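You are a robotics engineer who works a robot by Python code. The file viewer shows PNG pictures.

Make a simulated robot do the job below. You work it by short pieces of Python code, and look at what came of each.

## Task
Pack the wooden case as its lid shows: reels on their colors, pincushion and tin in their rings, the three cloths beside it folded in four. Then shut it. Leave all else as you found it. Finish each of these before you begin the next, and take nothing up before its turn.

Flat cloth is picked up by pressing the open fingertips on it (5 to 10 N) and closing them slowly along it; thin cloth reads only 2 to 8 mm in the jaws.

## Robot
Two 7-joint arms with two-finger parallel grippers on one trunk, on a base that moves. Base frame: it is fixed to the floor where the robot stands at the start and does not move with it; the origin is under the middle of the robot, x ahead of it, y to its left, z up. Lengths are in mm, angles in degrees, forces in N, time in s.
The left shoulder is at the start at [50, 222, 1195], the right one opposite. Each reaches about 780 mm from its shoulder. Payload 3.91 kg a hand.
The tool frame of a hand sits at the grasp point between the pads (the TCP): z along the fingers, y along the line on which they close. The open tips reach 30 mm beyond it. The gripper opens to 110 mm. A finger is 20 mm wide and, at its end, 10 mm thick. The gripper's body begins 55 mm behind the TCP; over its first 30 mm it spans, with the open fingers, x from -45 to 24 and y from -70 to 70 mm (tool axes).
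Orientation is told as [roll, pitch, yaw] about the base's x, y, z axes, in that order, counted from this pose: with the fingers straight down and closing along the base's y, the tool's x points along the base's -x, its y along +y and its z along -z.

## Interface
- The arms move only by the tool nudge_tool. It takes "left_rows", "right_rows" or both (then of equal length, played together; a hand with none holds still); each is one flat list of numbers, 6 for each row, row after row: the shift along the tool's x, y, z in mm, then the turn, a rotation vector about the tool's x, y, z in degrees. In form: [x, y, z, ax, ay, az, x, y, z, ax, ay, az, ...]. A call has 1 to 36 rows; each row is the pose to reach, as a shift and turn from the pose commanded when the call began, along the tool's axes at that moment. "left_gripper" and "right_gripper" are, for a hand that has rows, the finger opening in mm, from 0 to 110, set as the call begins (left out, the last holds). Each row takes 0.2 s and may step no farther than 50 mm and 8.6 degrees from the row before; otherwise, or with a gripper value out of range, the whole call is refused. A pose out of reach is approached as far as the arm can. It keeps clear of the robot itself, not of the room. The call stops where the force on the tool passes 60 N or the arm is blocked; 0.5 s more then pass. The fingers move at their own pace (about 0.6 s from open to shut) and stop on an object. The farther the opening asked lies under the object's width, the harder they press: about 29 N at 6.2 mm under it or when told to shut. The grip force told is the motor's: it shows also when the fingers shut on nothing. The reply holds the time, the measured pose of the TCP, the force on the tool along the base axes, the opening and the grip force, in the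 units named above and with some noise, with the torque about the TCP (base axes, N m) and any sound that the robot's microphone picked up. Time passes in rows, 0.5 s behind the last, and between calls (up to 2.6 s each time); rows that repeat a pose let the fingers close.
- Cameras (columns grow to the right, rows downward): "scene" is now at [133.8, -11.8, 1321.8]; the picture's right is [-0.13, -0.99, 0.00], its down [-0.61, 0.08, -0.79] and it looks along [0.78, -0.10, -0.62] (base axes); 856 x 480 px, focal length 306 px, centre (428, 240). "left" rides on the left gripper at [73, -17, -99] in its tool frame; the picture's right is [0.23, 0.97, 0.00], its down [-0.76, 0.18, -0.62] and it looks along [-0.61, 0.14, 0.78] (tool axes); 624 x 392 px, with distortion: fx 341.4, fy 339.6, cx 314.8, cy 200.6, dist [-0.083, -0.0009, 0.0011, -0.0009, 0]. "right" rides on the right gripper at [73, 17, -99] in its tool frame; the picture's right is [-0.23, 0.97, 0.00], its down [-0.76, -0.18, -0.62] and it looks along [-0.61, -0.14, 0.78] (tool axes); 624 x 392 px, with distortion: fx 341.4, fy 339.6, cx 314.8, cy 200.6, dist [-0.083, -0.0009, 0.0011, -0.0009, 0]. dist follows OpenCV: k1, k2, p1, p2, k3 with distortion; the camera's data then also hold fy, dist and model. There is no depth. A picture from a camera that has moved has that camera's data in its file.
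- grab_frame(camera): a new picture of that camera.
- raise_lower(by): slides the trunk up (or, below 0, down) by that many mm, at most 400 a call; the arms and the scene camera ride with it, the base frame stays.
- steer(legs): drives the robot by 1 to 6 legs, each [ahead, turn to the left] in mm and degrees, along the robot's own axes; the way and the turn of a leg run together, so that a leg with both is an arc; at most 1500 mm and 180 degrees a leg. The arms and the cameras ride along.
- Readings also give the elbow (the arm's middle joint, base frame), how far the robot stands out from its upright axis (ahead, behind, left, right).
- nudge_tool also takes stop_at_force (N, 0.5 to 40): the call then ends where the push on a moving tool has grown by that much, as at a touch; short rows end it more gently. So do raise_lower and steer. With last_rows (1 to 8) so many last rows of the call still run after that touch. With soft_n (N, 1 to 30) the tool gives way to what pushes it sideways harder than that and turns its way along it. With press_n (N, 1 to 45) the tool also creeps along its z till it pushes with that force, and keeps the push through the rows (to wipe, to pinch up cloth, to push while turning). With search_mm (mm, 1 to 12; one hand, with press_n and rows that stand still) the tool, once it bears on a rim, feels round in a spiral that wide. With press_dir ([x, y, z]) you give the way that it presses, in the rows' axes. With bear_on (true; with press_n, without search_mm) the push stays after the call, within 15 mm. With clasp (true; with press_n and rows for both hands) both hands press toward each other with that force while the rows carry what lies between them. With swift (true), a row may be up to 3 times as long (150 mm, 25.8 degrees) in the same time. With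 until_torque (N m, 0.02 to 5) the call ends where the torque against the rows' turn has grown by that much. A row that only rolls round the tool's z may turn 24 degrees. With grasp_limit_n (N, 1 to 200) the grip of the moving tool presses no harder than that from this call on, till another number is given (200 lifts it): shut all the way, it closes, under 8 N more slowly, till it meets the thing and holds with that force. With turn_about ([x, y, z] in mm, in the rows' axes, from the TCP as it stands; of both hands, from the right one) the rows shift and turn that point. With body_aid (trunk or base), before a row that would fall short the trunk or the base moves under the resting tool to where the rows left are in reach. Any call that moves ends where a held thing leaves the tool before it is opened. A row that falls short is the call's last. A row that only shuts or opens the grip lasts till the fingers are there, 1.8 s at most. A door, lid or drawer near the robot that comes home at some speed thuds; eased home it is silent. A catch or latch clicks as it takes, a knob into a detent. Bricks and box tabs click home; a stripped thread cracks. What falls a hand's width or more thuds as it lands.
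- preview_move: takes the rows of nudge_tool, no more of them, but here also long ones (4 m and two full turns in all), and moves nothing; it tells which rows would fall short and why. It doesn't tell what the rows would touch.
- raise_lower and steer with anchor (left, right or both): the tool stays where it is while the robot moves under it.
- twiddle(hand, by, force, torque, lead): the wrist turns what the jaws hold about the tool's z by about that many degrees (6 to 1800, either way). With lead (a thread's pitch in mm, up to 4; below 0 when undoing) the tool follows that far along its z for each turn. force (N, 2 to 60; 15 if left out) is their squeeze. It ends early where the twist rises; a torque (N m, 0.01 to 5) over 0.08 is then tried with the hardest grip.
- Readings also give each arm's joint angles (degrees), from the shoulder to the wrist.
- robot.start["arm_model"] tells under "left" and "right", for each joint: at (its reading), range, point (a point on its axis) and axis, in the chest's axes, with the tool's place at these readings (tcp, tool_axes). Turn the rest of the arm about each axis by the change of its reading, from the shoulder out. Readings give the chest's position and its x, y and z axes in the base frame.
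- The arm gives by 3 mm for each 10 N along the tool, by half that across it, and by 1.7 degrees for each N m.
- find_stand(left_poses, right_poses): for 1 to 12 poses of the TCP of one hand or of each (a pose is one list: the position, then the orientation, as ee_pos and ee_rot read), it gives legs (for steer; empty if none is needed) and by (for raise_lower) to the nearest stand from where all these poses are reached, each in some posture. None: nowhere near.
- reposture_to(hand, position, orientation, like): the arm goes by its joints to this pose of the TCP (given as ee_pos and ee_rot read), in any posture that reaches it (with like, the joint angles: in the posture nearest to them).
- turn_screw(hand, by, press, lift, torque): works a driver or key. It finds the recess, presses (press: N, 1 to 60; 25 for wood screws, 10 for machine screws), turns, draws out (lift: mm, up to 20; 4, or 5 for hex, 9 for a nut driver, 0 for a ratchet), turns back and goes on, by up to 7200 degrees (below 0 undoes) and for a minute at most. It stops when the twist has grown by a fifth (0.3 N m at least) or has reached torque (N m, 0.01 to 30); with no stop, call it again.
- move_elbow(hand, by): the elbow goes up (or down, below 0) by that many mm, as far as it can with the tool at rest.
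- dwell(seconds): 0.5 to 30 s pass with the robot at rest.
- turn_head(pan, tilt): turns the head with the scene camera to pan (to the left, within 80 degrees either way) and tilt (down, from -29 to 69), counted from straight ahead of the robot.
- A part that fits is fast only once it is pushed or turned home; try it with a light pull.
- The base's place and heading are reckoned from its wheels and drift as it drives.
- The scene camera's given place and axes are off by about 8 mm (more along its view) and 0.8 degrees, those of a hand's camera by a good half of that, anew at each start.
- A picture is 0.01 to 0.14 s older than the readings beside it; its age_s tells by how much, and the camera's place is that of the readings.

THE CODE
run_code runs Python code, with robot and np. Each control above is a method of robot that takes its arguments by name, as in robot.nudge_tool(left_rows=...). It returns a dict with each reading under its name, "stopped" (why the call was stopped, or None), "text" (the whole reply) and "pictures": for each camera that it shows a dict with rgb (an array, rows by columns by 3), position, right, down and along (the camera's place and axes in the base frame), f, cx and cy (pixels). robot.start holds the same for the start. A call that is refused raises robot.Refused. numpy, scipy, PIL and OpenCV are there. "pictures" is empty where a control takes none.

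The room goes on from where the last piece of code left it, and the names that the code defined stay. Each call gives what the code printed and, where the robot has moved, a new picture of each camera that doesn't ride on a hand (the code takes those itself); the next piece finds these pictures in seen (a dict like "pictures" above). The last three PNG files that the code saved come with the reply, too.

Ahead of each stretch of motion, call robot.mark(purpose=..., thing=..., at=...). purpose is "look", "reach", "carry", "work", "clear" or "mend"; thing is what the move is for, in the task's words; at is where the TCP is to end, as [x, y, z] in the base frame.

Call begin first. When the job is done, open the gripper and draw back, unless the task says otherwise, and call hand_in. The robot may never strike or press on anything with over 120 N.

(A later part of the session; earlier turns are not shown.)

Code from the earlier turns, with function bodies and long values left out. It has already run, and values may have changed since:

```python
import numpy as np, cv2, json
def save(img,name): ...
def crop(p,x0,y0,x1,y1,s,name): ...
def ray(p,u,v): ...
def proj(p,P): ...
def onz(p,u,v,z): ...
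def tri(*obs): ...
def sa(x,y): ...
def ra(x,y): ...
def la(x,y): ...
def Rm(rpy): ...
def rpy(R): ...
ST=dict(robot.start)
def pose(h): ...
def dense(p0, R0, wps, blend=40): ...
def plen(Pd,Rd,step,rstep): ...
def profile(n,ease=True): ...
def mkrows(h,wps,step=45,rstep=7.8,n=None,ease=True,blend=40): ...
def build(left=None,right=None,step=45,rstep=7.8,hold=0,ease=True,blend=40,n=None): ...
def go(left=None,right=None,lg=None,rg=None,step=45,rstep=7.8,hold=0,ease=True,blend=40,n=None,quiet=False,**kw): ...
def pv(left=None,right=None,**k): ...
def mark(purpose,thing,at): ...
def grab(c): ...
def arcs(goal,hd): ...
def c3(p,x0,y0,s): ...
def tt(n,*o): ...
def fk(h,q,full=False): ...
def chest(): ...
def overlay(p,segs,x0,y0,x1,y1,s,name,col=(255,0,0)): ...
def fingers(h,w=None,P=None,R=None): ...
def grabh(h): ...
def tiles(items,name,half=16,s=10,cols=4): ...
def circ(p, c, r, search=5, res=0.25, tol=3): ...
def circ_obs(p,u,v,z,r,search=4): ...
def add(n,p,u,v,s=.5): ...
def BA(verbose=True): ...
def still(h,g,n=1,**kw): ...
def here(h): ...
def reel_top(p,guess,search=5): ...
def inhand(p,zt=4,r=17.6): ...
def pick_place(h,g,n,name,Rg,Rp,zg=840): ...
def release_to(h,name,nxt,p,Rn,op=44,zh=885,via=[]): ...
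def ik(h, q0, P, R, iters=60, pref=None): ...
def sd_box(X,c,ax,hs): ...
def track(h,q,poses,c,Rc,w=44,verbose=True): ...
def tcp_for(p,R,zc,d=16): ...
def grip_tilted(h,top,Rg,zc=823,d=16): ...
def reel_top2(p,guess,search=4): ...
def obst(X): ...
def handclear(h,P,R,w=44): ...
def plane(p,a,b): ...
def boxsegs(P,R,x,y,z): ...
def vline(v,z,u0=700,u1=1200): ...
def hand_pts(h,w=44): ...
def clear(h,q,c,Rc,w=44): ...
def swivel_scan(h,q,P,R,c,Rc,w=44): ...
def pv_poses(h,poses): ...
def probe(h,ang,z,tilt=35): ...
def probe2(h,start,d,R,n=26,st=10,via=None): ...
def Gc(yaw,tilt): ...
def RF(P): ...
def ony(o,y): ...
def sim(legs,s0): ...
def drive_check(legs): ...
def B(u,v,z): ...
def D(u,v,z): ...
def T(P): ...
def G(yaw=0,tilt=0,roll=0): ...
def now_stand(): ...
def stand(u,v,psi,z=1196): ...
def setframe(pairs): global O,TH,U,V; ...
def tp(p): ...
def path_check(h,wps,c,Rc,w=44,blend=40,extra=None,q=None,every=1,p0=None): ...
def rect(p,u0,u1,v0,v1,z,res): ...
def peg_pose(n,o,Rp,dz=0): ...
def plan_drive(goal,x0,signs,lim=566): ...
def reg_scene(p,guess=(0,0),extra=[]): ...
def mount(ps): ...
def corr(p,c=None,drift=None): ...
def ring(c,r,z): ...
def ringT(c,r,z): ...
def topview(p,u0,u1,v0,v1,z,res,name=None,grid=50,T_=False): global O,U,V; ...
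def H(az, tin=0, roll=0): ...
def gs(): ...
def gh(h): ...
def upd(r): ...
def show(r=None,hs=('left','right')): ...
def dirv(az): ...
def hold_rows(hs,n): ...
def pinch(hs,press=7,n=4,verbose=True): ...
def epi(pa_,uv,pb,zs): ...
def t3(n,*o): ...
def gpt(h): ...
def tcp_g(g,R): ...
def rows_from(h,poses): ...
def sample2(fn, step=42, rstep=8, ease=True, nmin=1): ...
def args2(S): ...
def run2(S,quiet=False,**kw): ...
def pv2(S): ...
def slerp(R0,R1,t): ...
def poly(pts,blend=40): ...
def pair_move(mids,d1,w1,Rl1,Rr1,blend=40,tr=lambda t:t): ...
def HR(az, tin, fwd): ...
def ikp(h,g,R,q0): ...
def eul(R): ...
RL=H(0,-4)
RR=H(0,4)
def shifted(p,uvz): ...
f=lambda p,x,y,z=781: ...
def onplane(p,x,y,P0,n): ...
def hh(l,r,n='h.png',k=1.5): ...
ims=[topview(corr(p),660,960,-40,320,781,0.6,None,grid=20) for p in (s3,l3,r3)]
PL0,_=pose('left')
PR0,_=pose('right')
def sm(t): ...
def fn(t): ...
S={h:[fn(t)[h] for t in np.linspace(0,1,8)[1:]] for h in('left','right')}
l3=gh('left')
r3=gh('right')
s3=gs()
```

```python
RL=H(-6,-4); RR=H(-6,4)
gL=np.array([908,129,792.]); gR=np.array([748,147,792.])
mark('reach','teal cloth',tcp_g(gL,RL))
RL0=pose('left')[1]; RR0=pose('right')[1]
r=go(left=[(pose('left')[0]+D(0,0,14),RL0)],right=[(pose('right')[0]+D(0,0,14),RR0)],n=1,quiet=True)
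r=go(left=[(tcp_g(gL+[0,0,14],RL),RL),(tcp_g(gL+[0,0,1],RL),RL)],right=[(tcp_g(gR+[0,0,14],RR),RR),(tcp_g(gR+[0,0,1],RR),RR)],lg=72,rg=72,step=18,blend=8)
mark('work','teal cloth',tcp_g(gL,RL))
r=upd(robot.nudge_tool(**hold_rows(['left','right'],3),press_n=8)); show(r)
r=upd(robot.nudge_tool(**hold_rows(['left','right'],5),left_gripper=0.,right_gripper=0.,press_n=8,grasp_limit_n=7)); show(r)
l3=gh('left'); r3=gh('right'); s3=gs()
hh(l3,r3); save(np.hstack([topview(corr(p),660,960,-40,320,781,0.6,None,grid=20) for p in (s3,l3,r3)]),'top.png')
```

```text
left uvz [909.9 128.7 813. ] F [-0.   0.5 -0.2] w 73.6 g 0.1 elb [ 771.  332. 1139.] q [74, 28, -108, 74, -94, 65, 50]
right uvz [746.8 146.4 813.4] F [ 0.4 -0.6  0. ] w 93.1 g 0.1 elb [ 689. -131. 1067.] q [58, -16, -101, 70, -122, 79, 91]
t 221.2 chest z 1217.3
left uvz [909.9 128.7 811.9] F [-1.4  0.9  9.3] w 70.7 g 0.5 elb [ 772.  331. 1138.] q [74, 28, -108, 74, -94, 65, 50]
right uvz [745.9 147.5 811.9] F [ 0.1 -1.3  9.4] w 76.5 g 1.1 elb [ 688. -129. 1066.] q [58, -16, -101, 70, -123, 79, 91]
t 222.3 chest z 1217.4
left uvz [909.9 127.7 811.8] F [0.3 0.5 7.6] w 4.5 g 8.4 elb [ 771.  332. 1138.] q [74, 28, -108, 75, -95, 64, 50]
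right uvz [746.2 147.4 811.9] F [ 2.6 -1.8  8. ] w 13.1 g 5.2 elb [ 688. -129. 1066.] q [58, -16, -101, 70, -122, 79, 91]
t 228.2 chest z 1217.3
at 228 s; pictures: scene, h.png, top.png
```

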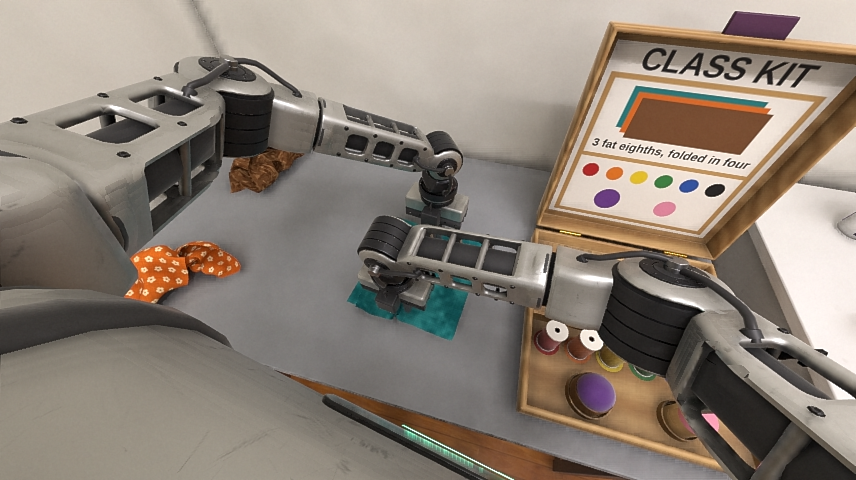

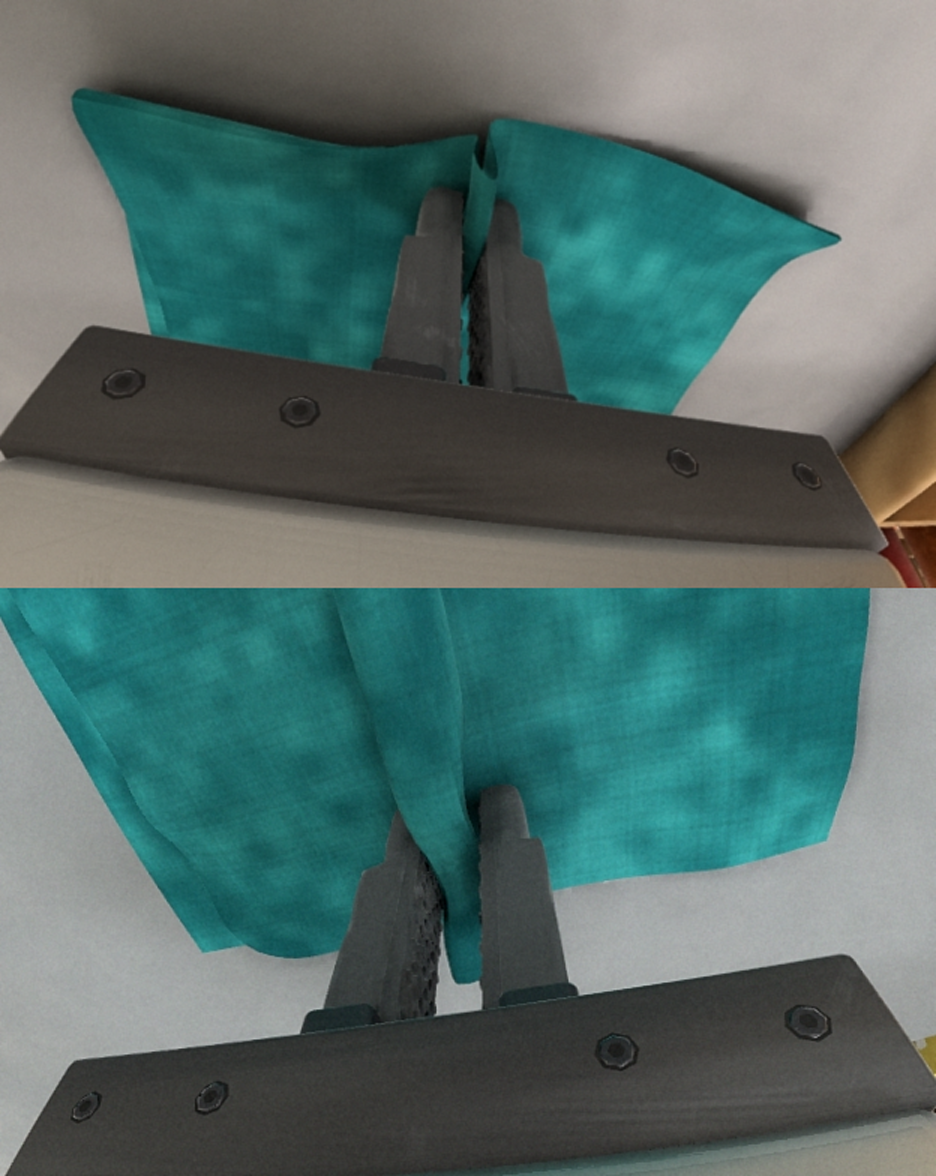

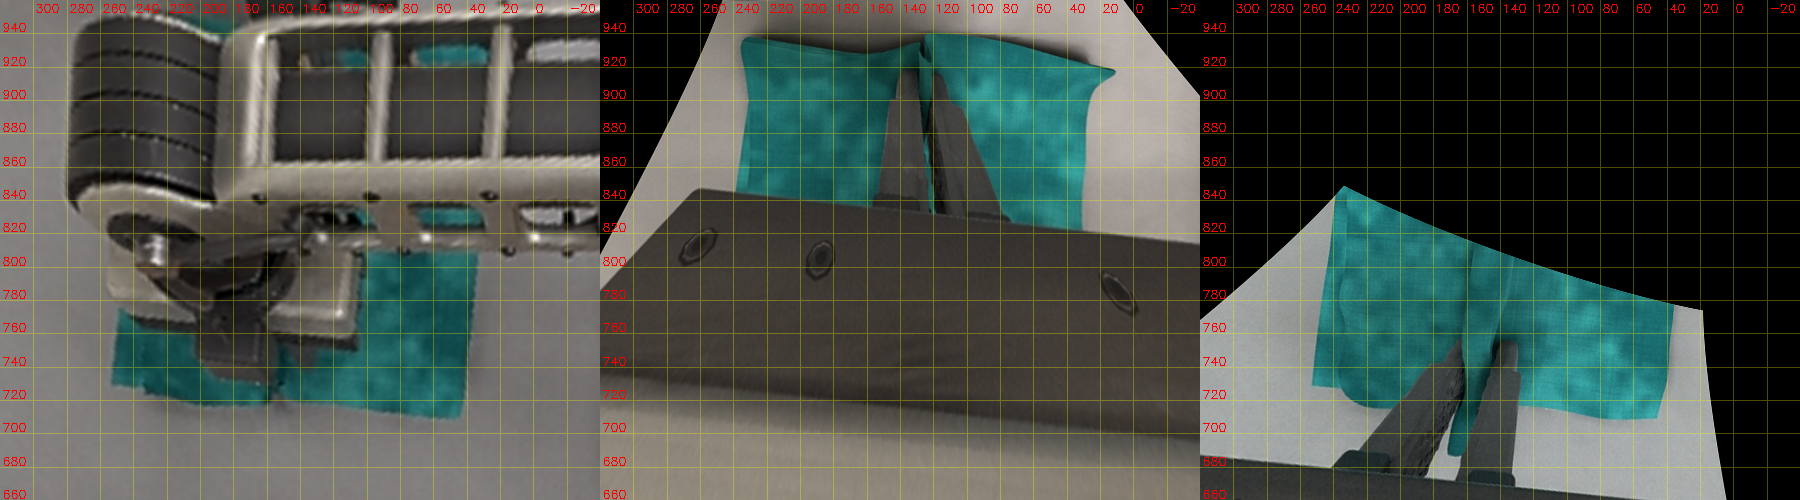

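```python
r=upd(robot.nudge_tool(**hold_rows(['left','right'],2),left_gripper=0.,right_gripper=0.,grasp_limit_n=15)); show(r)
print(gpt('left'),gpt('right'),np.linalg.norm(gpt('left')-gpt('right')))
RL2=HR(82,-5,15); RR2=HR(90,5,15)
fn=pair_move([(828,135,960),(860,-40,975),(925,-240,960)],(0,1,0),165,RL2,RR2,blend=60,tr=lambda t:sm((t-.22)/.6))
S=sample2(fn,step=36); pv2(S)
c,Rc=chest()
def simS(S,w=14,every=2,lim=45):
    c,Rc=chest(); out={}
    for h in S:
        q=np.array(ST[h+'_joint angles']); 
        for i,(P,R) in enumerate(S[h]):
            q,e=ik(h,q,Rc.T@(P-c),Rc.T@R,40); cl,el=clear(h,q,c,Rc,w)
            if i%every==0 or i==len(S[h])-1: print(h,i,T(P).round().astype(int).tolist(),q.round().astype(int).tolist(),round(e,2),{k:v for k,v in cl.items() if min(v)<lim and k!='table'})
simS(S)
```

```text
left uvz [910.1 127.7 811.8] F [-1.4 -0.2  7.7] w 4.2 g 13.6 elb [ 772.  331. 1137.] q [74, 28, -108, 74, -94, 65, 50]
right uvz [746.1 147.6 811.9] F [ 2.9 -2.8  9. ] w 10.9 g 12.8 elb [ 688. -128. 1066.] q [58, -16, -101, 70, -123, 79, 91]
t 229.0 chest z 1217.3
[908.8 127.8 791.8] [747.5 147.5 792. ] 162.41461998919118
21 rows: every row is in reach
left 0 [910, 127, 832] [76, 29, -107, 77, -94, 67, 51] 0.0 {}
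left 2 [910, 126, 903] [84, 33, -105, 85, -90, 74, 54] 0.0 {}
left 4 [913, 116, 967] [90, 34, -102, 88, -86, 80, 59] 0.0 {}
left 6 [919, 92, 985] [92, 32, -100, 87, -86, 79, 74] 0.0 {}
left 8 [918, 76, 988] [92, 31, -100, 90, -87, 76, 91] 0.0 {}
left 10 [910, 60, 991] [93, 30, -101, 93, -91, 73, 110] 0.0 {}
left 12 [899, 39, 992] [93, 28, -101, 97, -95, 72, 131] 0.0 {}
left 14 [888, 7, 991] [93, 23, -102, 98, -99, 72, 153] 0.0 {}
left 16 [886, -47, 987] [92, 13, -101, 91, -102, 73, 169] 0.0 {}
left 18 [907, -115, 982] [90, -1, -100, 71, -100, 73, 164] 0.0 {}
left 20 [920, -156, 979] [88, -11, -99, 55, -99, 73, 158] 0.0 {}
right 0 [746, 147, 832] [60, -16, -100, 73, -122, 81, 92] 0.0 {}
right 2 [746, 146, 903] [67, -14, -93, 81, -117, 90, 95] 0.0 {}
right 4 [748, 123, 967] [73, -10, -87, 90, -112, 97, 93] 0.0 {}
right 6 [757, 57, 985] [76, 2, -87, 103, -109, 97, 79] 0.0 {}
right 8 [771, -3, 988] [79, 14, -88, 111, -109, 94, 60] 0.0 {}
right 10 [790, -56, 991] [81, 25, -89, 115, -110, 90, 38] 0.0 {}
right 12 [815, -106, 992] [82, 34, -89, 115, -109, 84, 14] 0.0 {}
right 14 [847, -156, 991] [83, 42, -90, 111, -108, 78, -13] 0.0 {}
right 16 [883, -216, 987] [83, 47, -90, 102, -104, 72, -41] 0.0 {}
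right 18 [907, -283, 982] [83, 52, -89, 93, -99, 70, -56] 0.0 {}
right 20 [920, -324, 979] [82, 53, -89, 85, -96, 69, -65] 0.0 {}
at 229 s; pictures: scene
```

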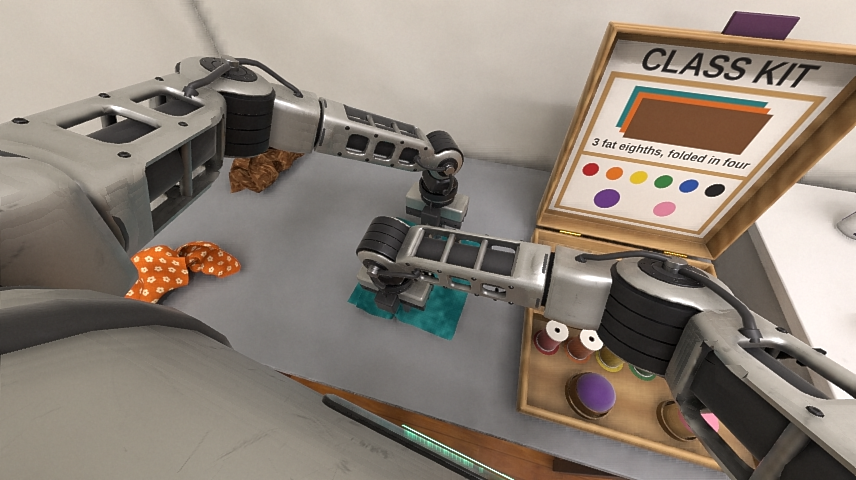

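```python
mark('work','teal cloth',tcp_g([908,120,925],RL))
d0=gpt('left')-gpt('right')
fn=pair_move([(828,135,925)],d0,164,RL,RR)
S=sample2(fn,step=26); r=run2(S)
l3=gh('left'); r3=gh('right'); s3=gs()
hh(l3,r3); crop(s3,300,170,500,380,5,'s.png')
```

```text
left uvz [909.8 126.4 940.2] F [-1.1  0.9 -1.9] w 4.2 g 13.3 elb [ 772.  360. 1201.] q [87, 34, -102, 88, -88, 78, 54]
right uvz [746.7 143.7 941.2] F [ 1.5 -1.9  0.4] w 3.2 g 12.9 elb [ 717. -143. 1121.] q [70, -14, -90, 84, -113, 94, 96]
t 230.9 chest z 1217.3
at 231 s; pictures: scene, h.png, s.png
```

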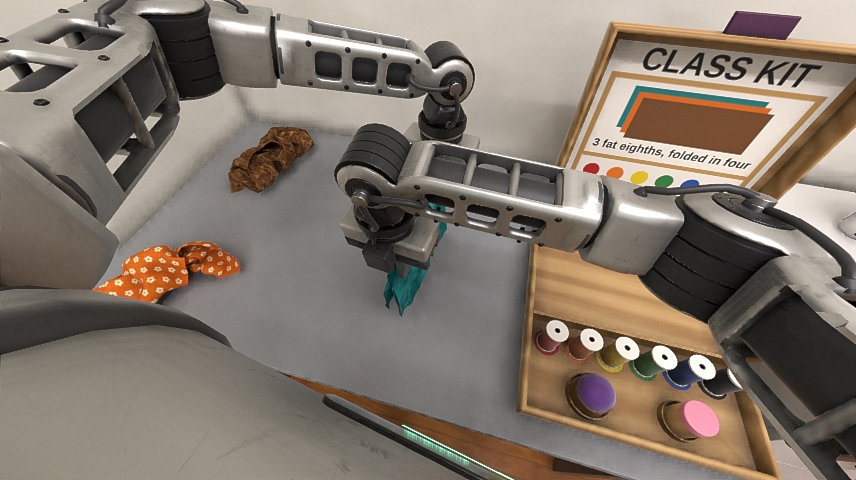

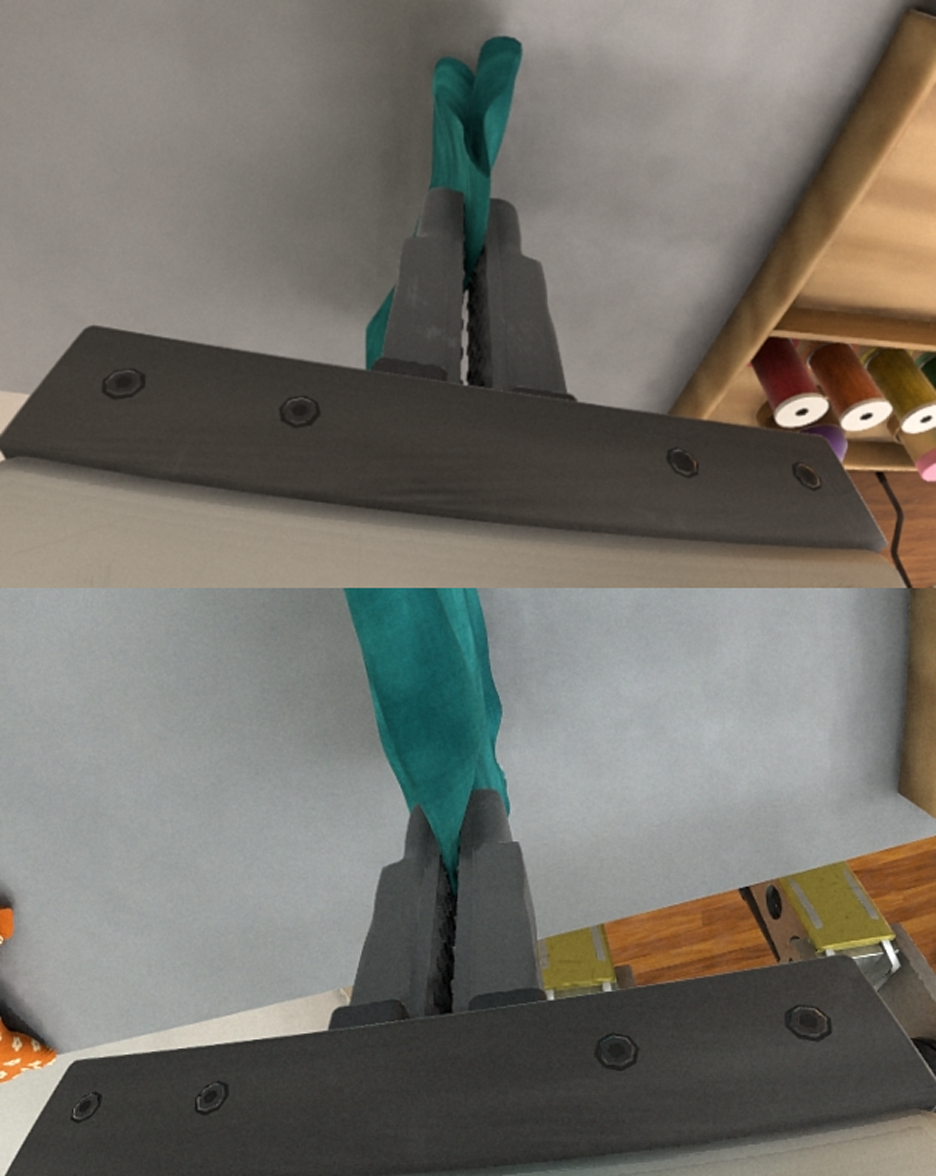

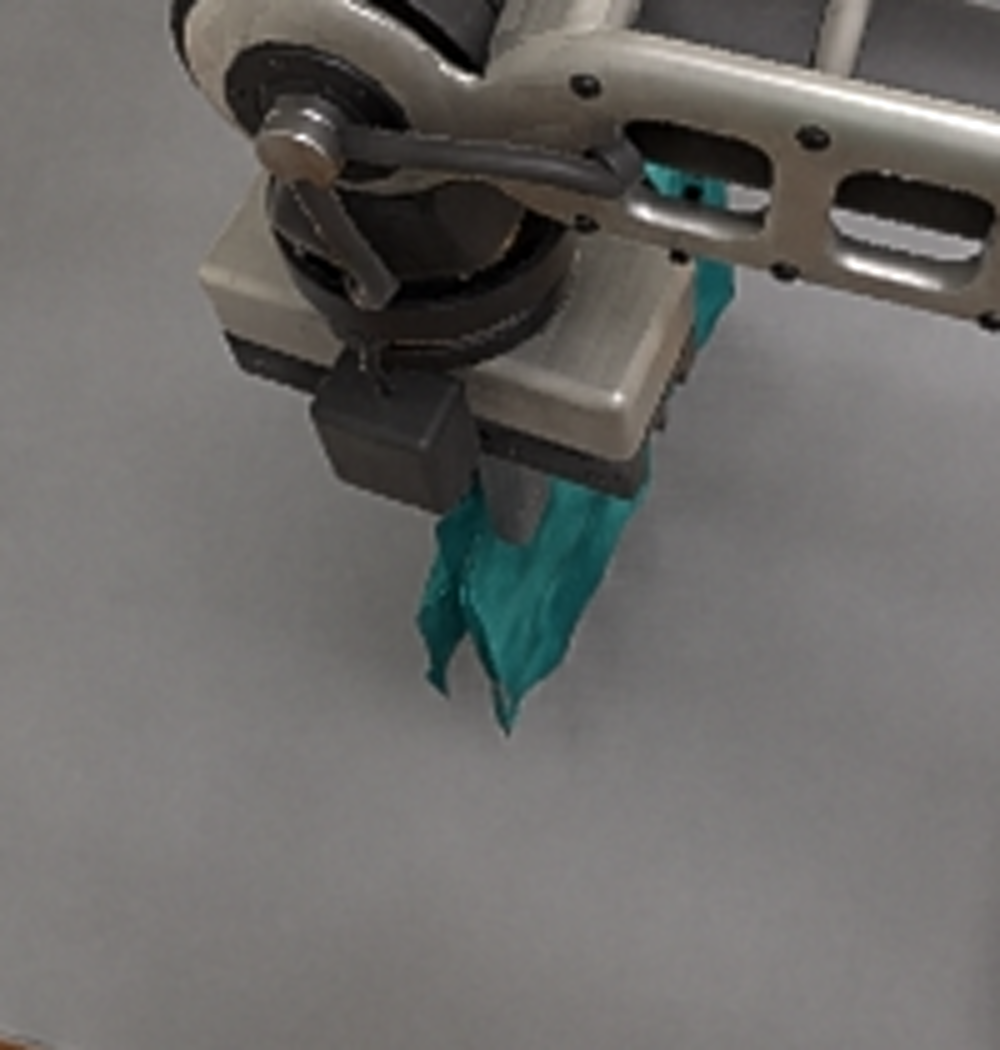

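```python
RL2=HR(80,-5,15); RR2=HR(90,5,15)
fn=pair_move([(838,100,975),(875,-60,985),(932,-240,950)],(0,1,0),164,RL2,RR2,blend=60,tr=lambda t:sm((t-.02)/.85))
S=sample2(fn,step=34); ok=pv2(S); simS(S,every=3)
if ok:
    mark('carry','teal cloth',S['left'][-1][0]); r=run2(S)
    l3=gh('left'); r3=gh('right'); s3=gs()
    hh(l3,r3); crop(s3,480,150,760,400,4,'s.png')
```

```text
18 rows: every row is in reach
left 0 [913, 117, 955] [89, 33, -102, 87, -87, 80, 55] 0.0 {}
left 3 [927, 77, 997] [92, 28, -99, 83, -84, 82, 70] 0.0 {}
left 6 [929, 47, 1001] [92, 26, -99, 84, -87, 77, 94] 0.0 {}
left 9 [918, 16, 1001] [93, 23, -99, 88, -92, 74, 122] 0.0 {}
left 12 [905, -36, 993] [93, 14, -101, 87, -98, 72, 151] 0.0 {}
left 15 [915, -119, 977] [89, -3, -101, 67, -100, 72, 160] 0.0 {}
left 17 [927, -156, 969] [87, -12, -100, 52, -99, 72, 154] 0.0 {'lid': (37, 112)}
right 0 [749, 134, 956] [72, -12, -88, 87, -112, 95, 96] 0.0 {}
right 3 [765, 50, 998] [77, 3, -84, 103, -108, 99, 80] 0.0 {}
right 6 [789, -42, 1001] [80, 21, -85, 113, -108, 94, 51] 0.0 {}
right 9 [824, -121, 1002] [82, 36, -86, 114, -108, 87, 15] 0.0 {}
right 12 [872, -199, 993] [82, 46, -87, 105, -106, 77, -26] 0.0 {}
right 15 [915, -287, 976] [80, 50, -87, 90, -100, 70, -57] 0.0 {}
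right 17 [927, -324, 969] [79, 51, -86, 83, -98, 69, -66] 0.0 {}
left uvz [ 927.1 -156.5  970.2] F [ 0.4  2.4 -1. ] w 4.2 g 13.5 elb [ 771.  124. 1199.] q [87, -12, -100, 52, -99, 72, 154]
right uvz [ 925.2 -324.5  966.8] F [-0.7  1.1  0. ] w 3.2 g 13.1 elb [ 608. -443. 1178.] q [78, 52, -85, 83, -98, 69, -66]
t 235.8 chest z 1217.6
at 236 s; pictures: scene, h.png, s.png
```

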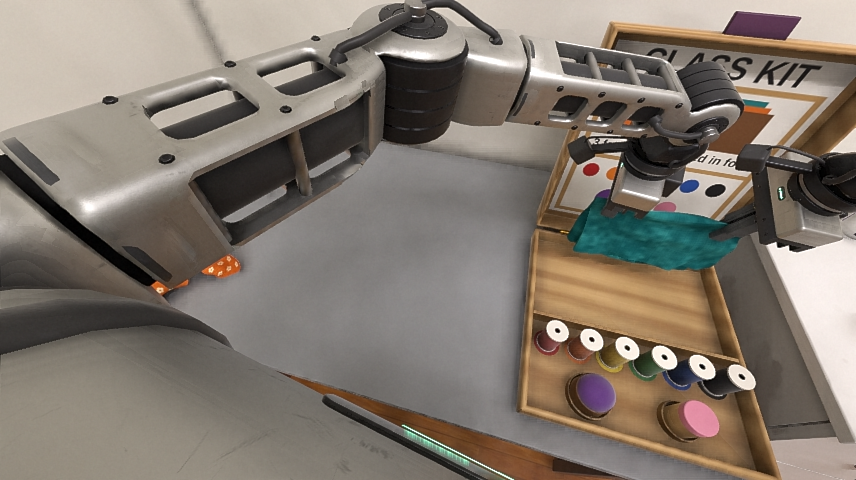

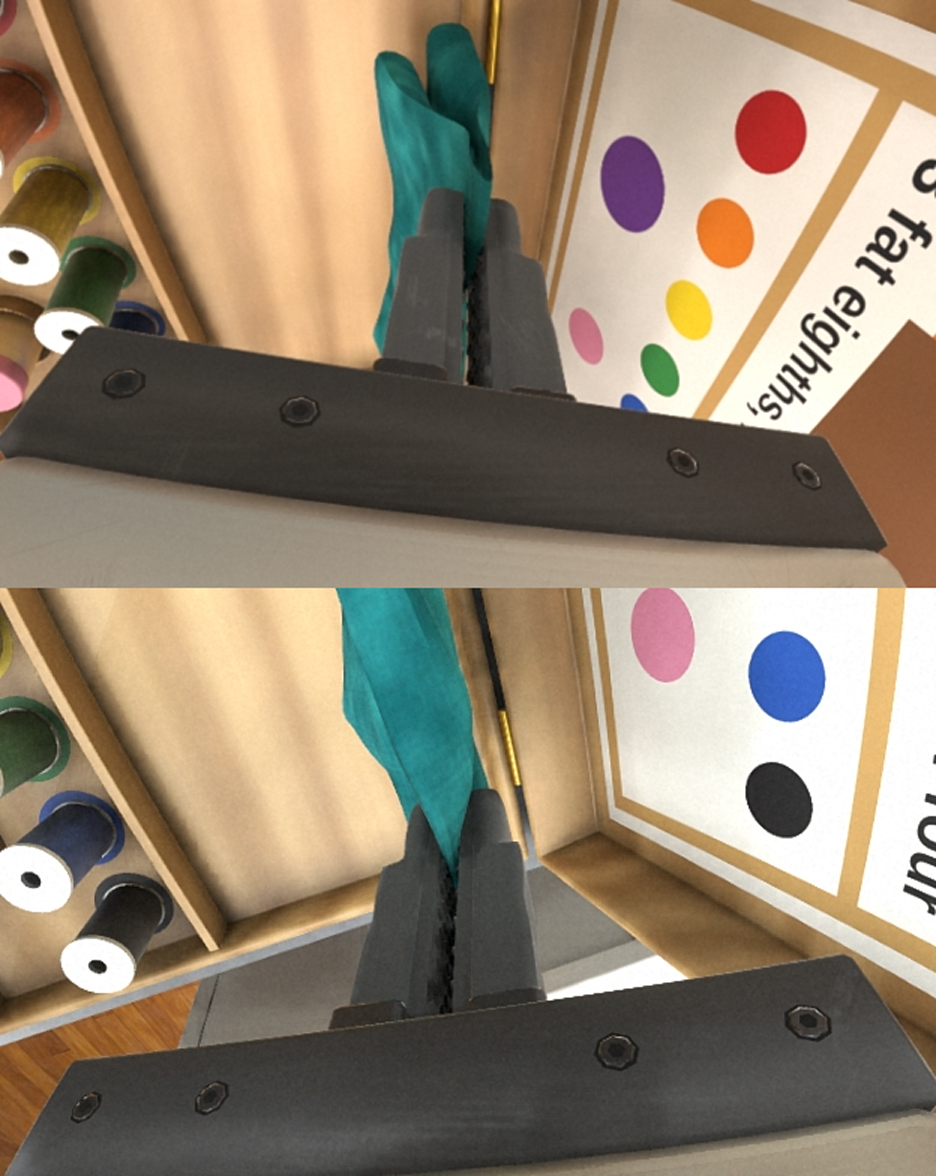

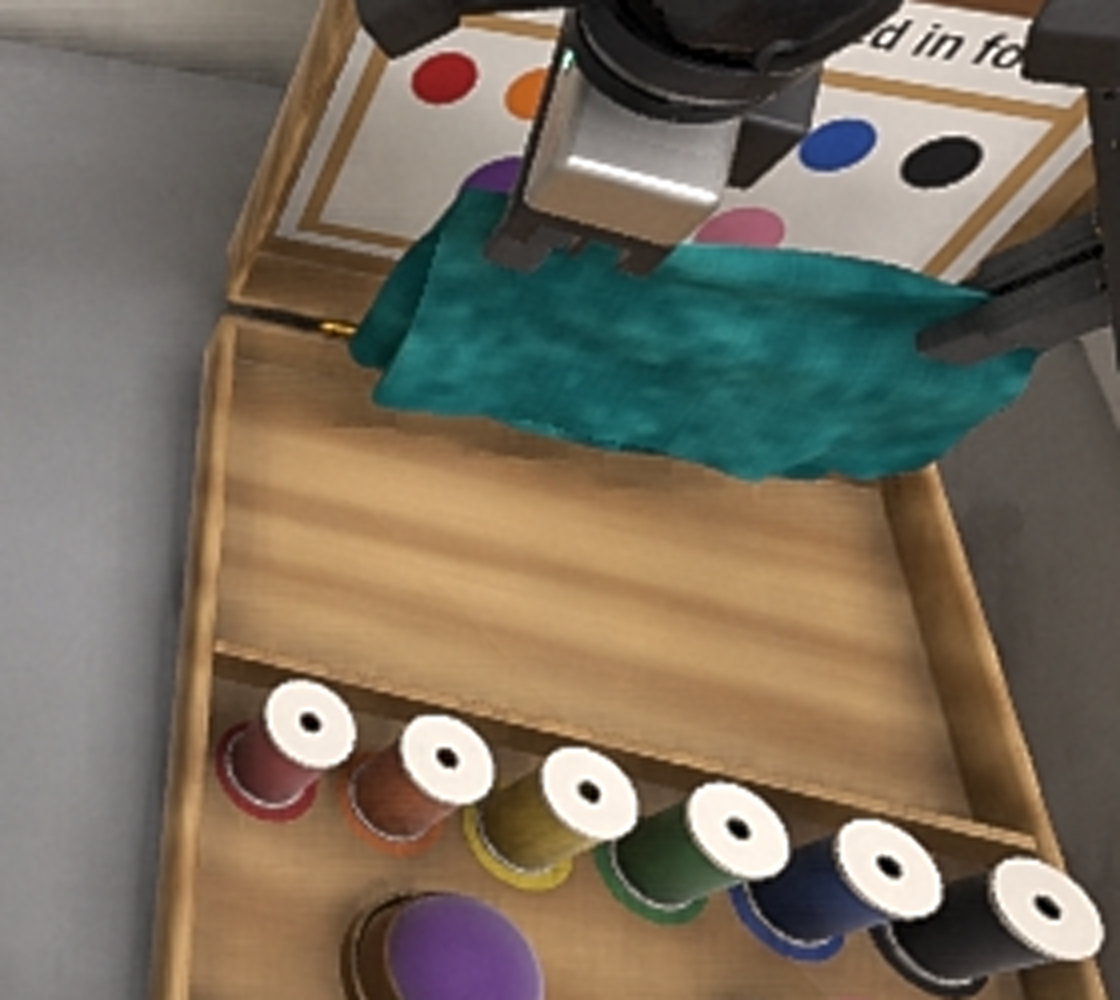

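```python
L=c3(corr(l3),0,0,1.5); Rr_=c3(corr(r3),0,0,1.5); Sx=c3(corr(s3),480,150,4)
def tt(n,*o):
    P,e=tri(*o); print(n,T(P).round(1),e); return T(P)
tt('front half corner',L(385,58),Sx(378,400)); tt('back half corner',L(450,28),Sx(358,355))
tt('divider right top',Rr_(215,357),Sx(1030,840))
tt('top-left',L(482,170),Sx(470,190))
print(gpt('left'),gpt('right'))
sp=corr(s3)
for x,y in((218,648),(1030,838),(235,325),(885,490),(970,815)): print([T(onz(*Sx(x,y),z)).round() for z in(787,812,818)])
```

```text
front half corner [ 924.3 -146.   834.3] [0.1, 0.1]
back half corner [ 953.2 -136.9  829.9] [1.1, 1.1]
divider right top [ 790.  -404.9  813. ] [0.6, 0.6]
top-left [ 930.2 -128.8  967.9] [1.9, 1.9]
[ 932.  -158.3  950.9] [ 930.3 -322.7  947.6]
[array([799., -92., 787.]), array([787., -86., 812.]), array([784., -84., 818.])]
[array([ 804., -429.,  787.]), array([ 791., -407.,  812.]), array([ 788., -402.,  818.])]
[array([993., -88., 787.]), array([972., -82., 812.]), array([966., -81., 818.])]
[array([ 973., -410.,  787.]), array([ 953., -389.,  812.]), array([ 948., -384.,  818.])]
[array([ 808., -407.,  787.]), array([ 795., -386.,  812.]), array([ 792., -381.,  818.])]
at 236 s; pictures: none, as the robot has not moved
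```

```python
RL3=HR(80,-5,24); RR3=HR(90,5,24)
fn=pair_move([(938,-242,922),(944,-242,905),(918,-242,896),(893,-242,878)],(0,1,0),164,RL3,RR3,blend=14,tr=lambda t:sm(t/.5))
S=sample2(fn,step=14); ok=pv2(S); simS(S,every=2)
if ok:
    mark('carry','teal cloth',tcp_g([836,-160,803],RL3)); r=run2(S)
    l3=gh('left'); r3=gh('right'); s3=gs()
    hh(l3,r3); crop(s3,480,150,760,400,4,'s.png')
```

```text
9 rows: every row is in reach
left 0 [929, -157, 963] [86, -13, -101, 51, -100, 71, 154] 0.0 {'lid': (36, 111)}
left 2 [933, -158, 937] [84, -13, -105, 53, -106, 66, 159] 0.0 {'lid': (30, 120)}
left 4 [921, -158, 918] [83, -13, -108, 57, -110, 64, 165] 0.0 {'lid': (37, 135)}
left 6 [898, -158, 906] [79, -11, -105, 62, -118, 68, 169] 0.01 {}
left 8 [885, -158, 896] [73, -10, -98, 64, -127, 73, 169] 0.0 {'case': (43, 216)}
right 0 [927, -325, 960] [77, 51, -85, 83, -99, 68, -66] 0.0 {'lid': (44, 118)}
right 2 [932, -326, 936] [74, 53, -86, 85, -104, 59, -64] 0.0 {'lid': (34, 126)}
right 4 [921, -326, 918] [71, 55, -87, 89, -108, 54, -61] 0.0 {'lid': (41, 141)}
right 6 [898, -326, 906] [69, 58, -88, 94, -111, 52, -58] 0.0 {}
right 8 [885, -326, 896] [68, 60, -88, 96, -113, 51, -56] 0.0 {'case': (43, 215)}
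left uvz [ 885.4 -157.7  896.2] F [ 1.7 -0.7 -0.4] w 4.2 g 13.3 elb [ 768.  131. 1157.] q [79, -11, -106, 64, -118, 67, 172]
right uvz [ 884.8 -325.1  896.3] F [ 2.4 -1.1 -0.4] w 3.2 g 13.8 elb [ 561. -464. 1154.] q [67, 60, -88, 96, -114, 51, -56]
t 238.5 chest z 1218.0
at 239 s; pictures: scene, h.png, s.png
```

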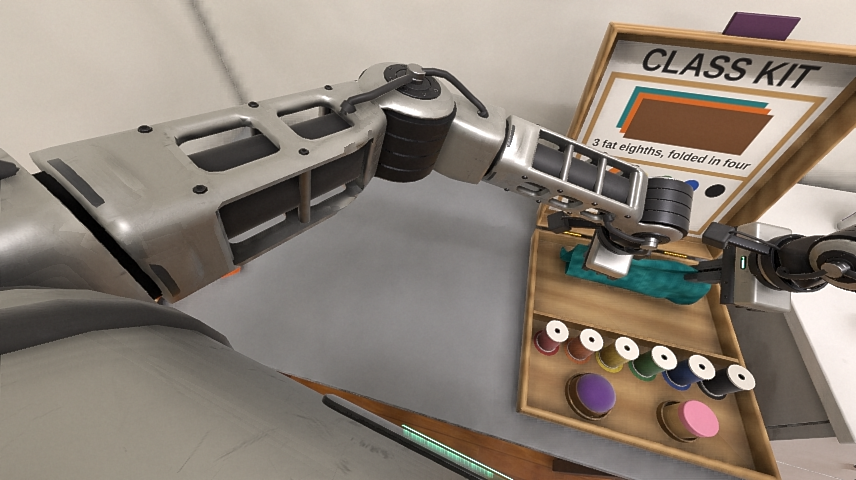

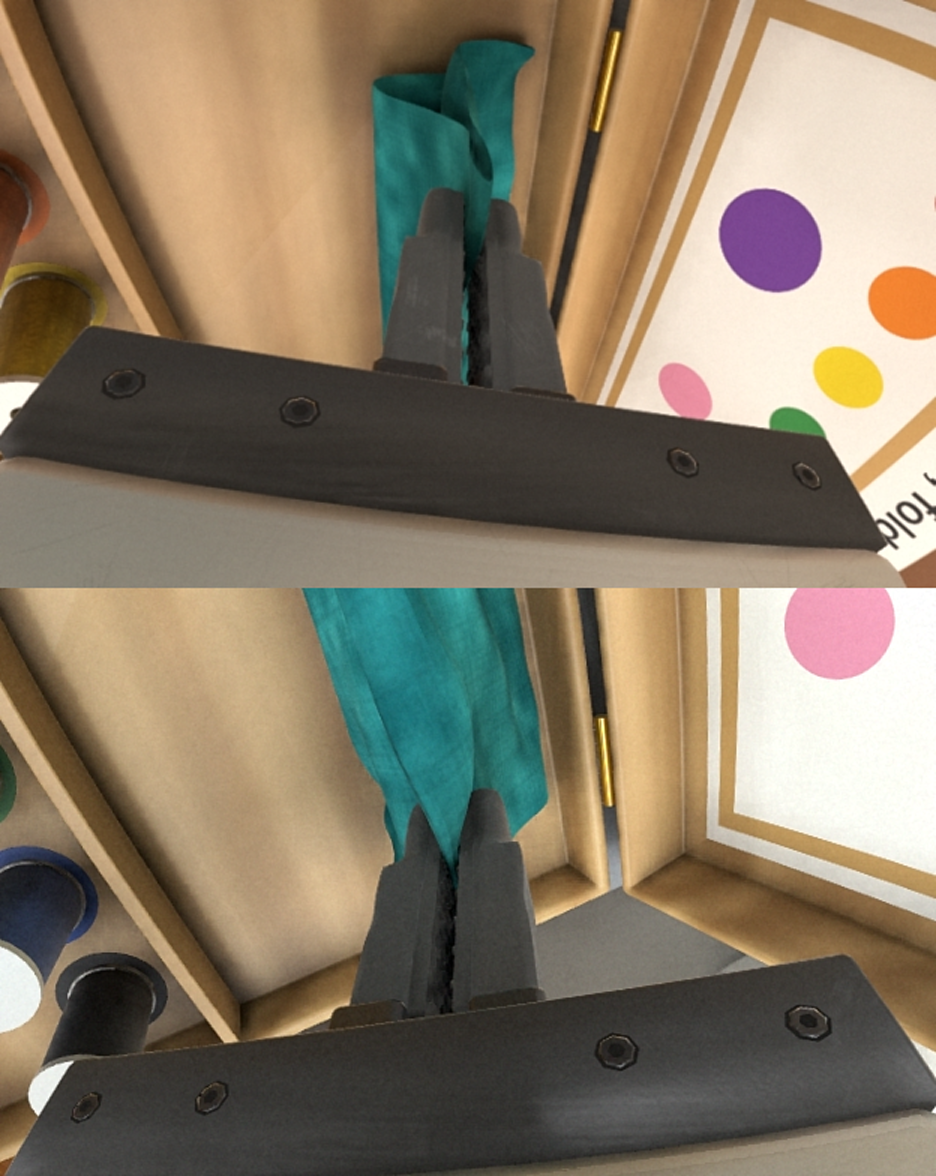

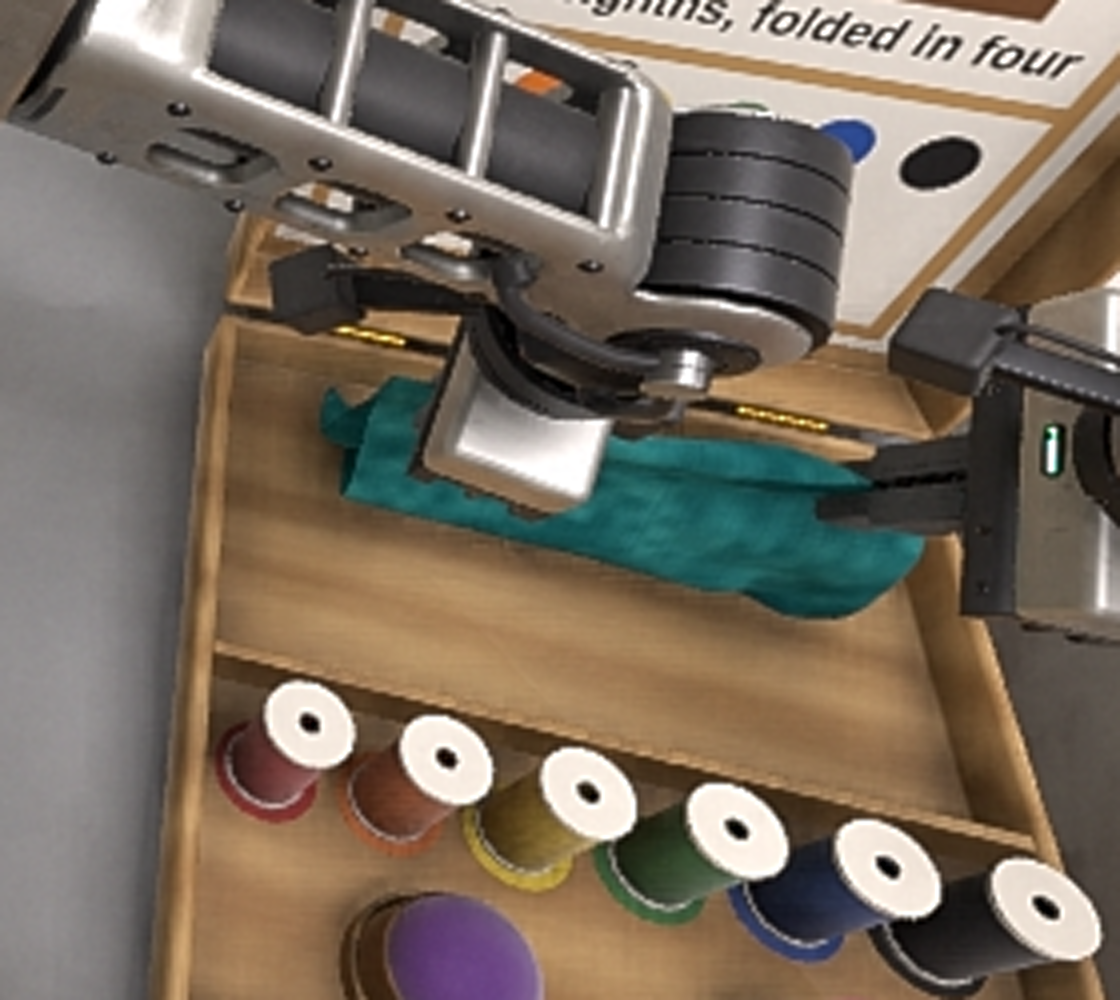

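```python
RL4=HR(72,-6,12); RR4=HR(90,5,12)
fn=pair_move([(858,-242,845),(836,-242,815),(835,-242,804)],(0,1,0),164,RL4,RR4,blend=14,tr=lambda t:sm(t/.7))
S=sample2(fn,step=18); ok=pv2(S); simS(S,every=2)
if ok:
    r=run2(S)
    l3=gh('left'); r3=gh('right'); s3=gs()
    hh(l3,r3); crop(s3,480,150,760,400,4,'s.png')
```

```text
7 rows: every row is in reach
left 0 [879, -158, 890] [73, -10, -98, 65, -126, 72, 169] 0.01 {'case': (37, 211)}
left 2 [857, -158, 867] [70, -10, -97, 63, -120, 71, 160] 0.0 {'case': (15, 196)}
left 4 [838, -158, 841] [67, -11, -98, 61, -119, 70, 157] 0.0 {'case': (-9, 173)}
left 6 [831, -158, 824] [65, -11, -99, 60, -120, 68, 158] 0.0 {'case': (-19, 155)}
right 0 [878, -325, 890] [66, 60, -88, 97, -114, 50, -56] 0.0 {'case': (37, 209)}
right 2 [856, -326, 867] [66, 59, -90, 94, -109, 55, -59] 0.0 {'case': (14, 195)}
right 4 [837, -326, 841] [64, 59, -91, 94, -108, 55, -59] 0.0 {'case': (-10, 172)}
right 6 [831, -326, 823] [62, 58, -92, 93, -110, 52, -58] 0.0 {'case': (-19, 154)}
left uvz [ 831.2 -158.4  824. ] F [0.7 0.7 2.4] w 4.2 g 13.3 elb [ 752.  125. 1113.] q [70, -12, -107, 60, -113, 64, 160]
right uvz [ 832.  -324.3  824.8] F [3.7 0.9 5.9] w 3.2 g 13.0 elb [ 562. -459. 1137.] q [63, 58, -93, 93, -109, 52, -58]
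t 240.6 chest z 1217.6
at 241 s; pictures: scene, h.png, s.png
```

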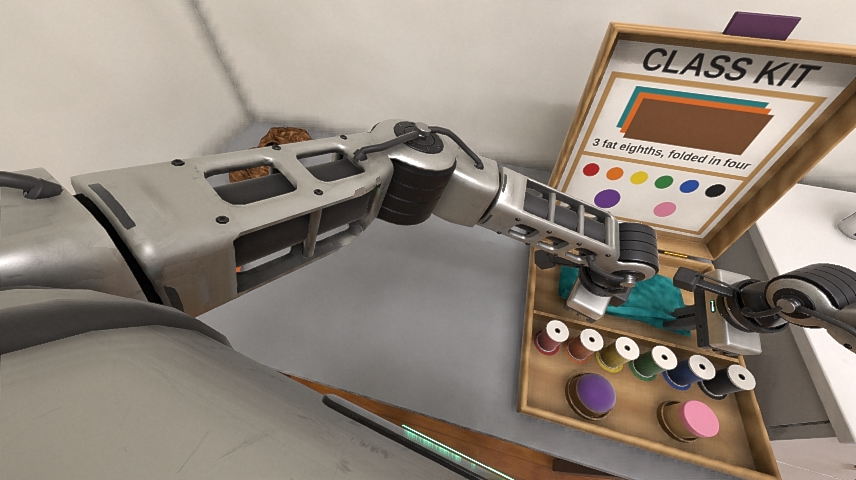

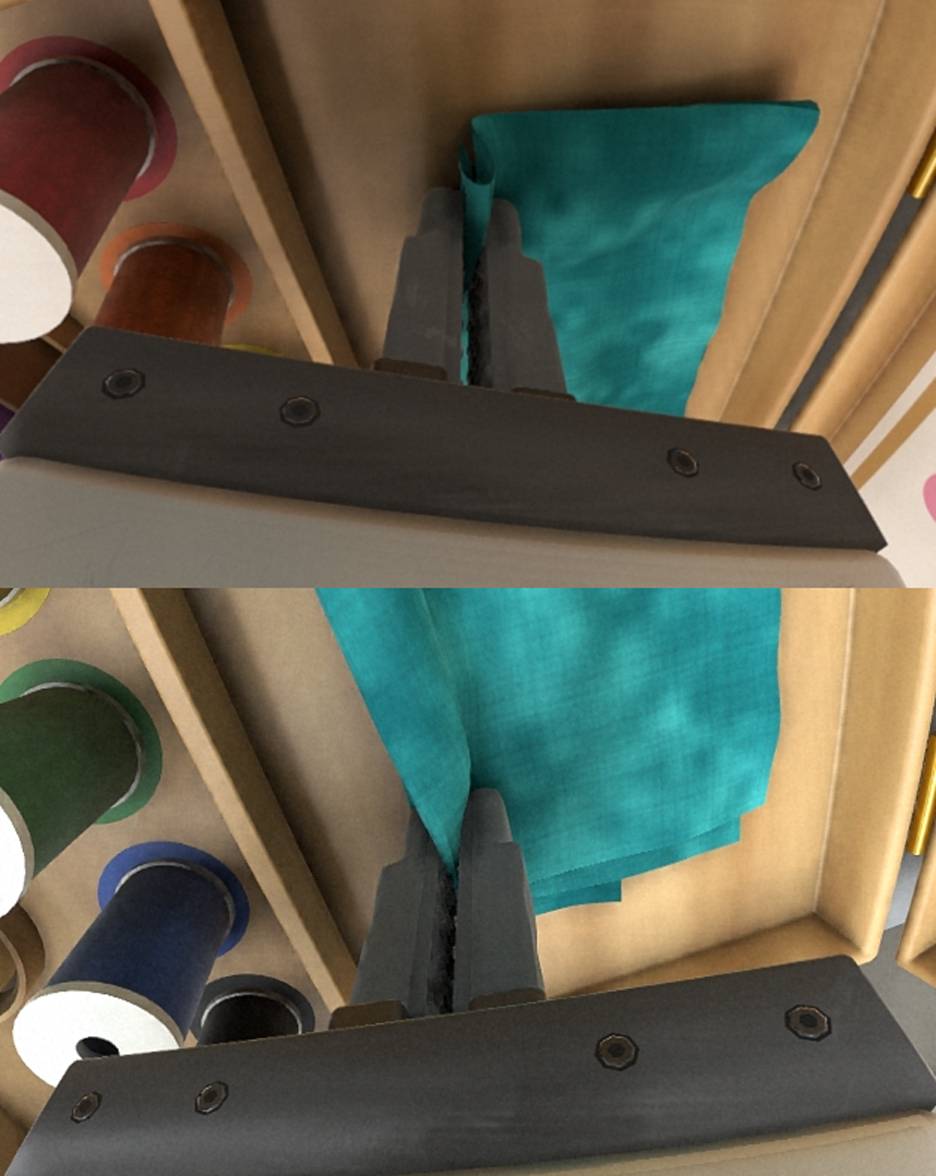

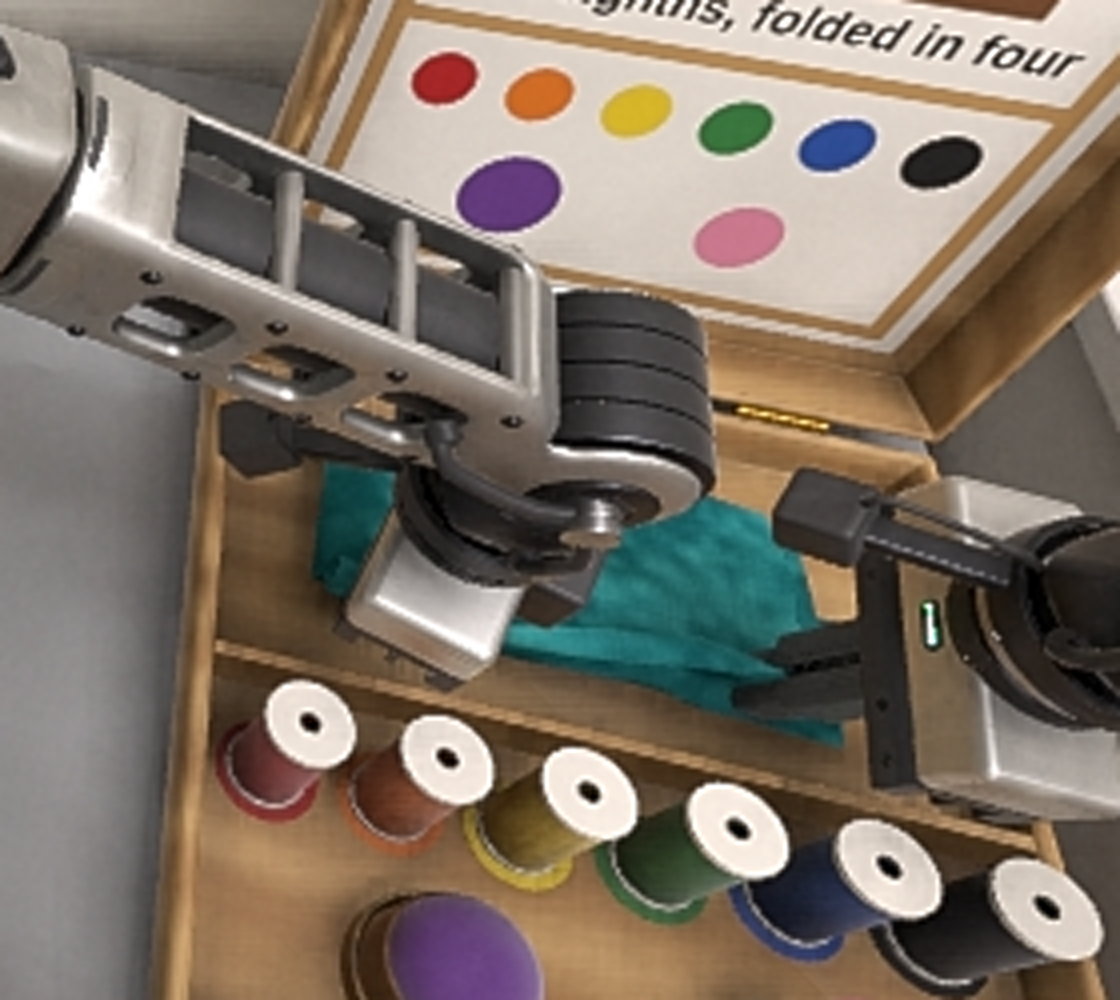

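```python
save(np.hstack([topview(corr(p),780,990,-420,-70,791,0.4,None,grid=20) for p in (l3,r3)]),'top.png')
crop(r3,320,90,560,240,6,'r.png')
```

```text
at 241 s; pictures: top.png, r.png
```

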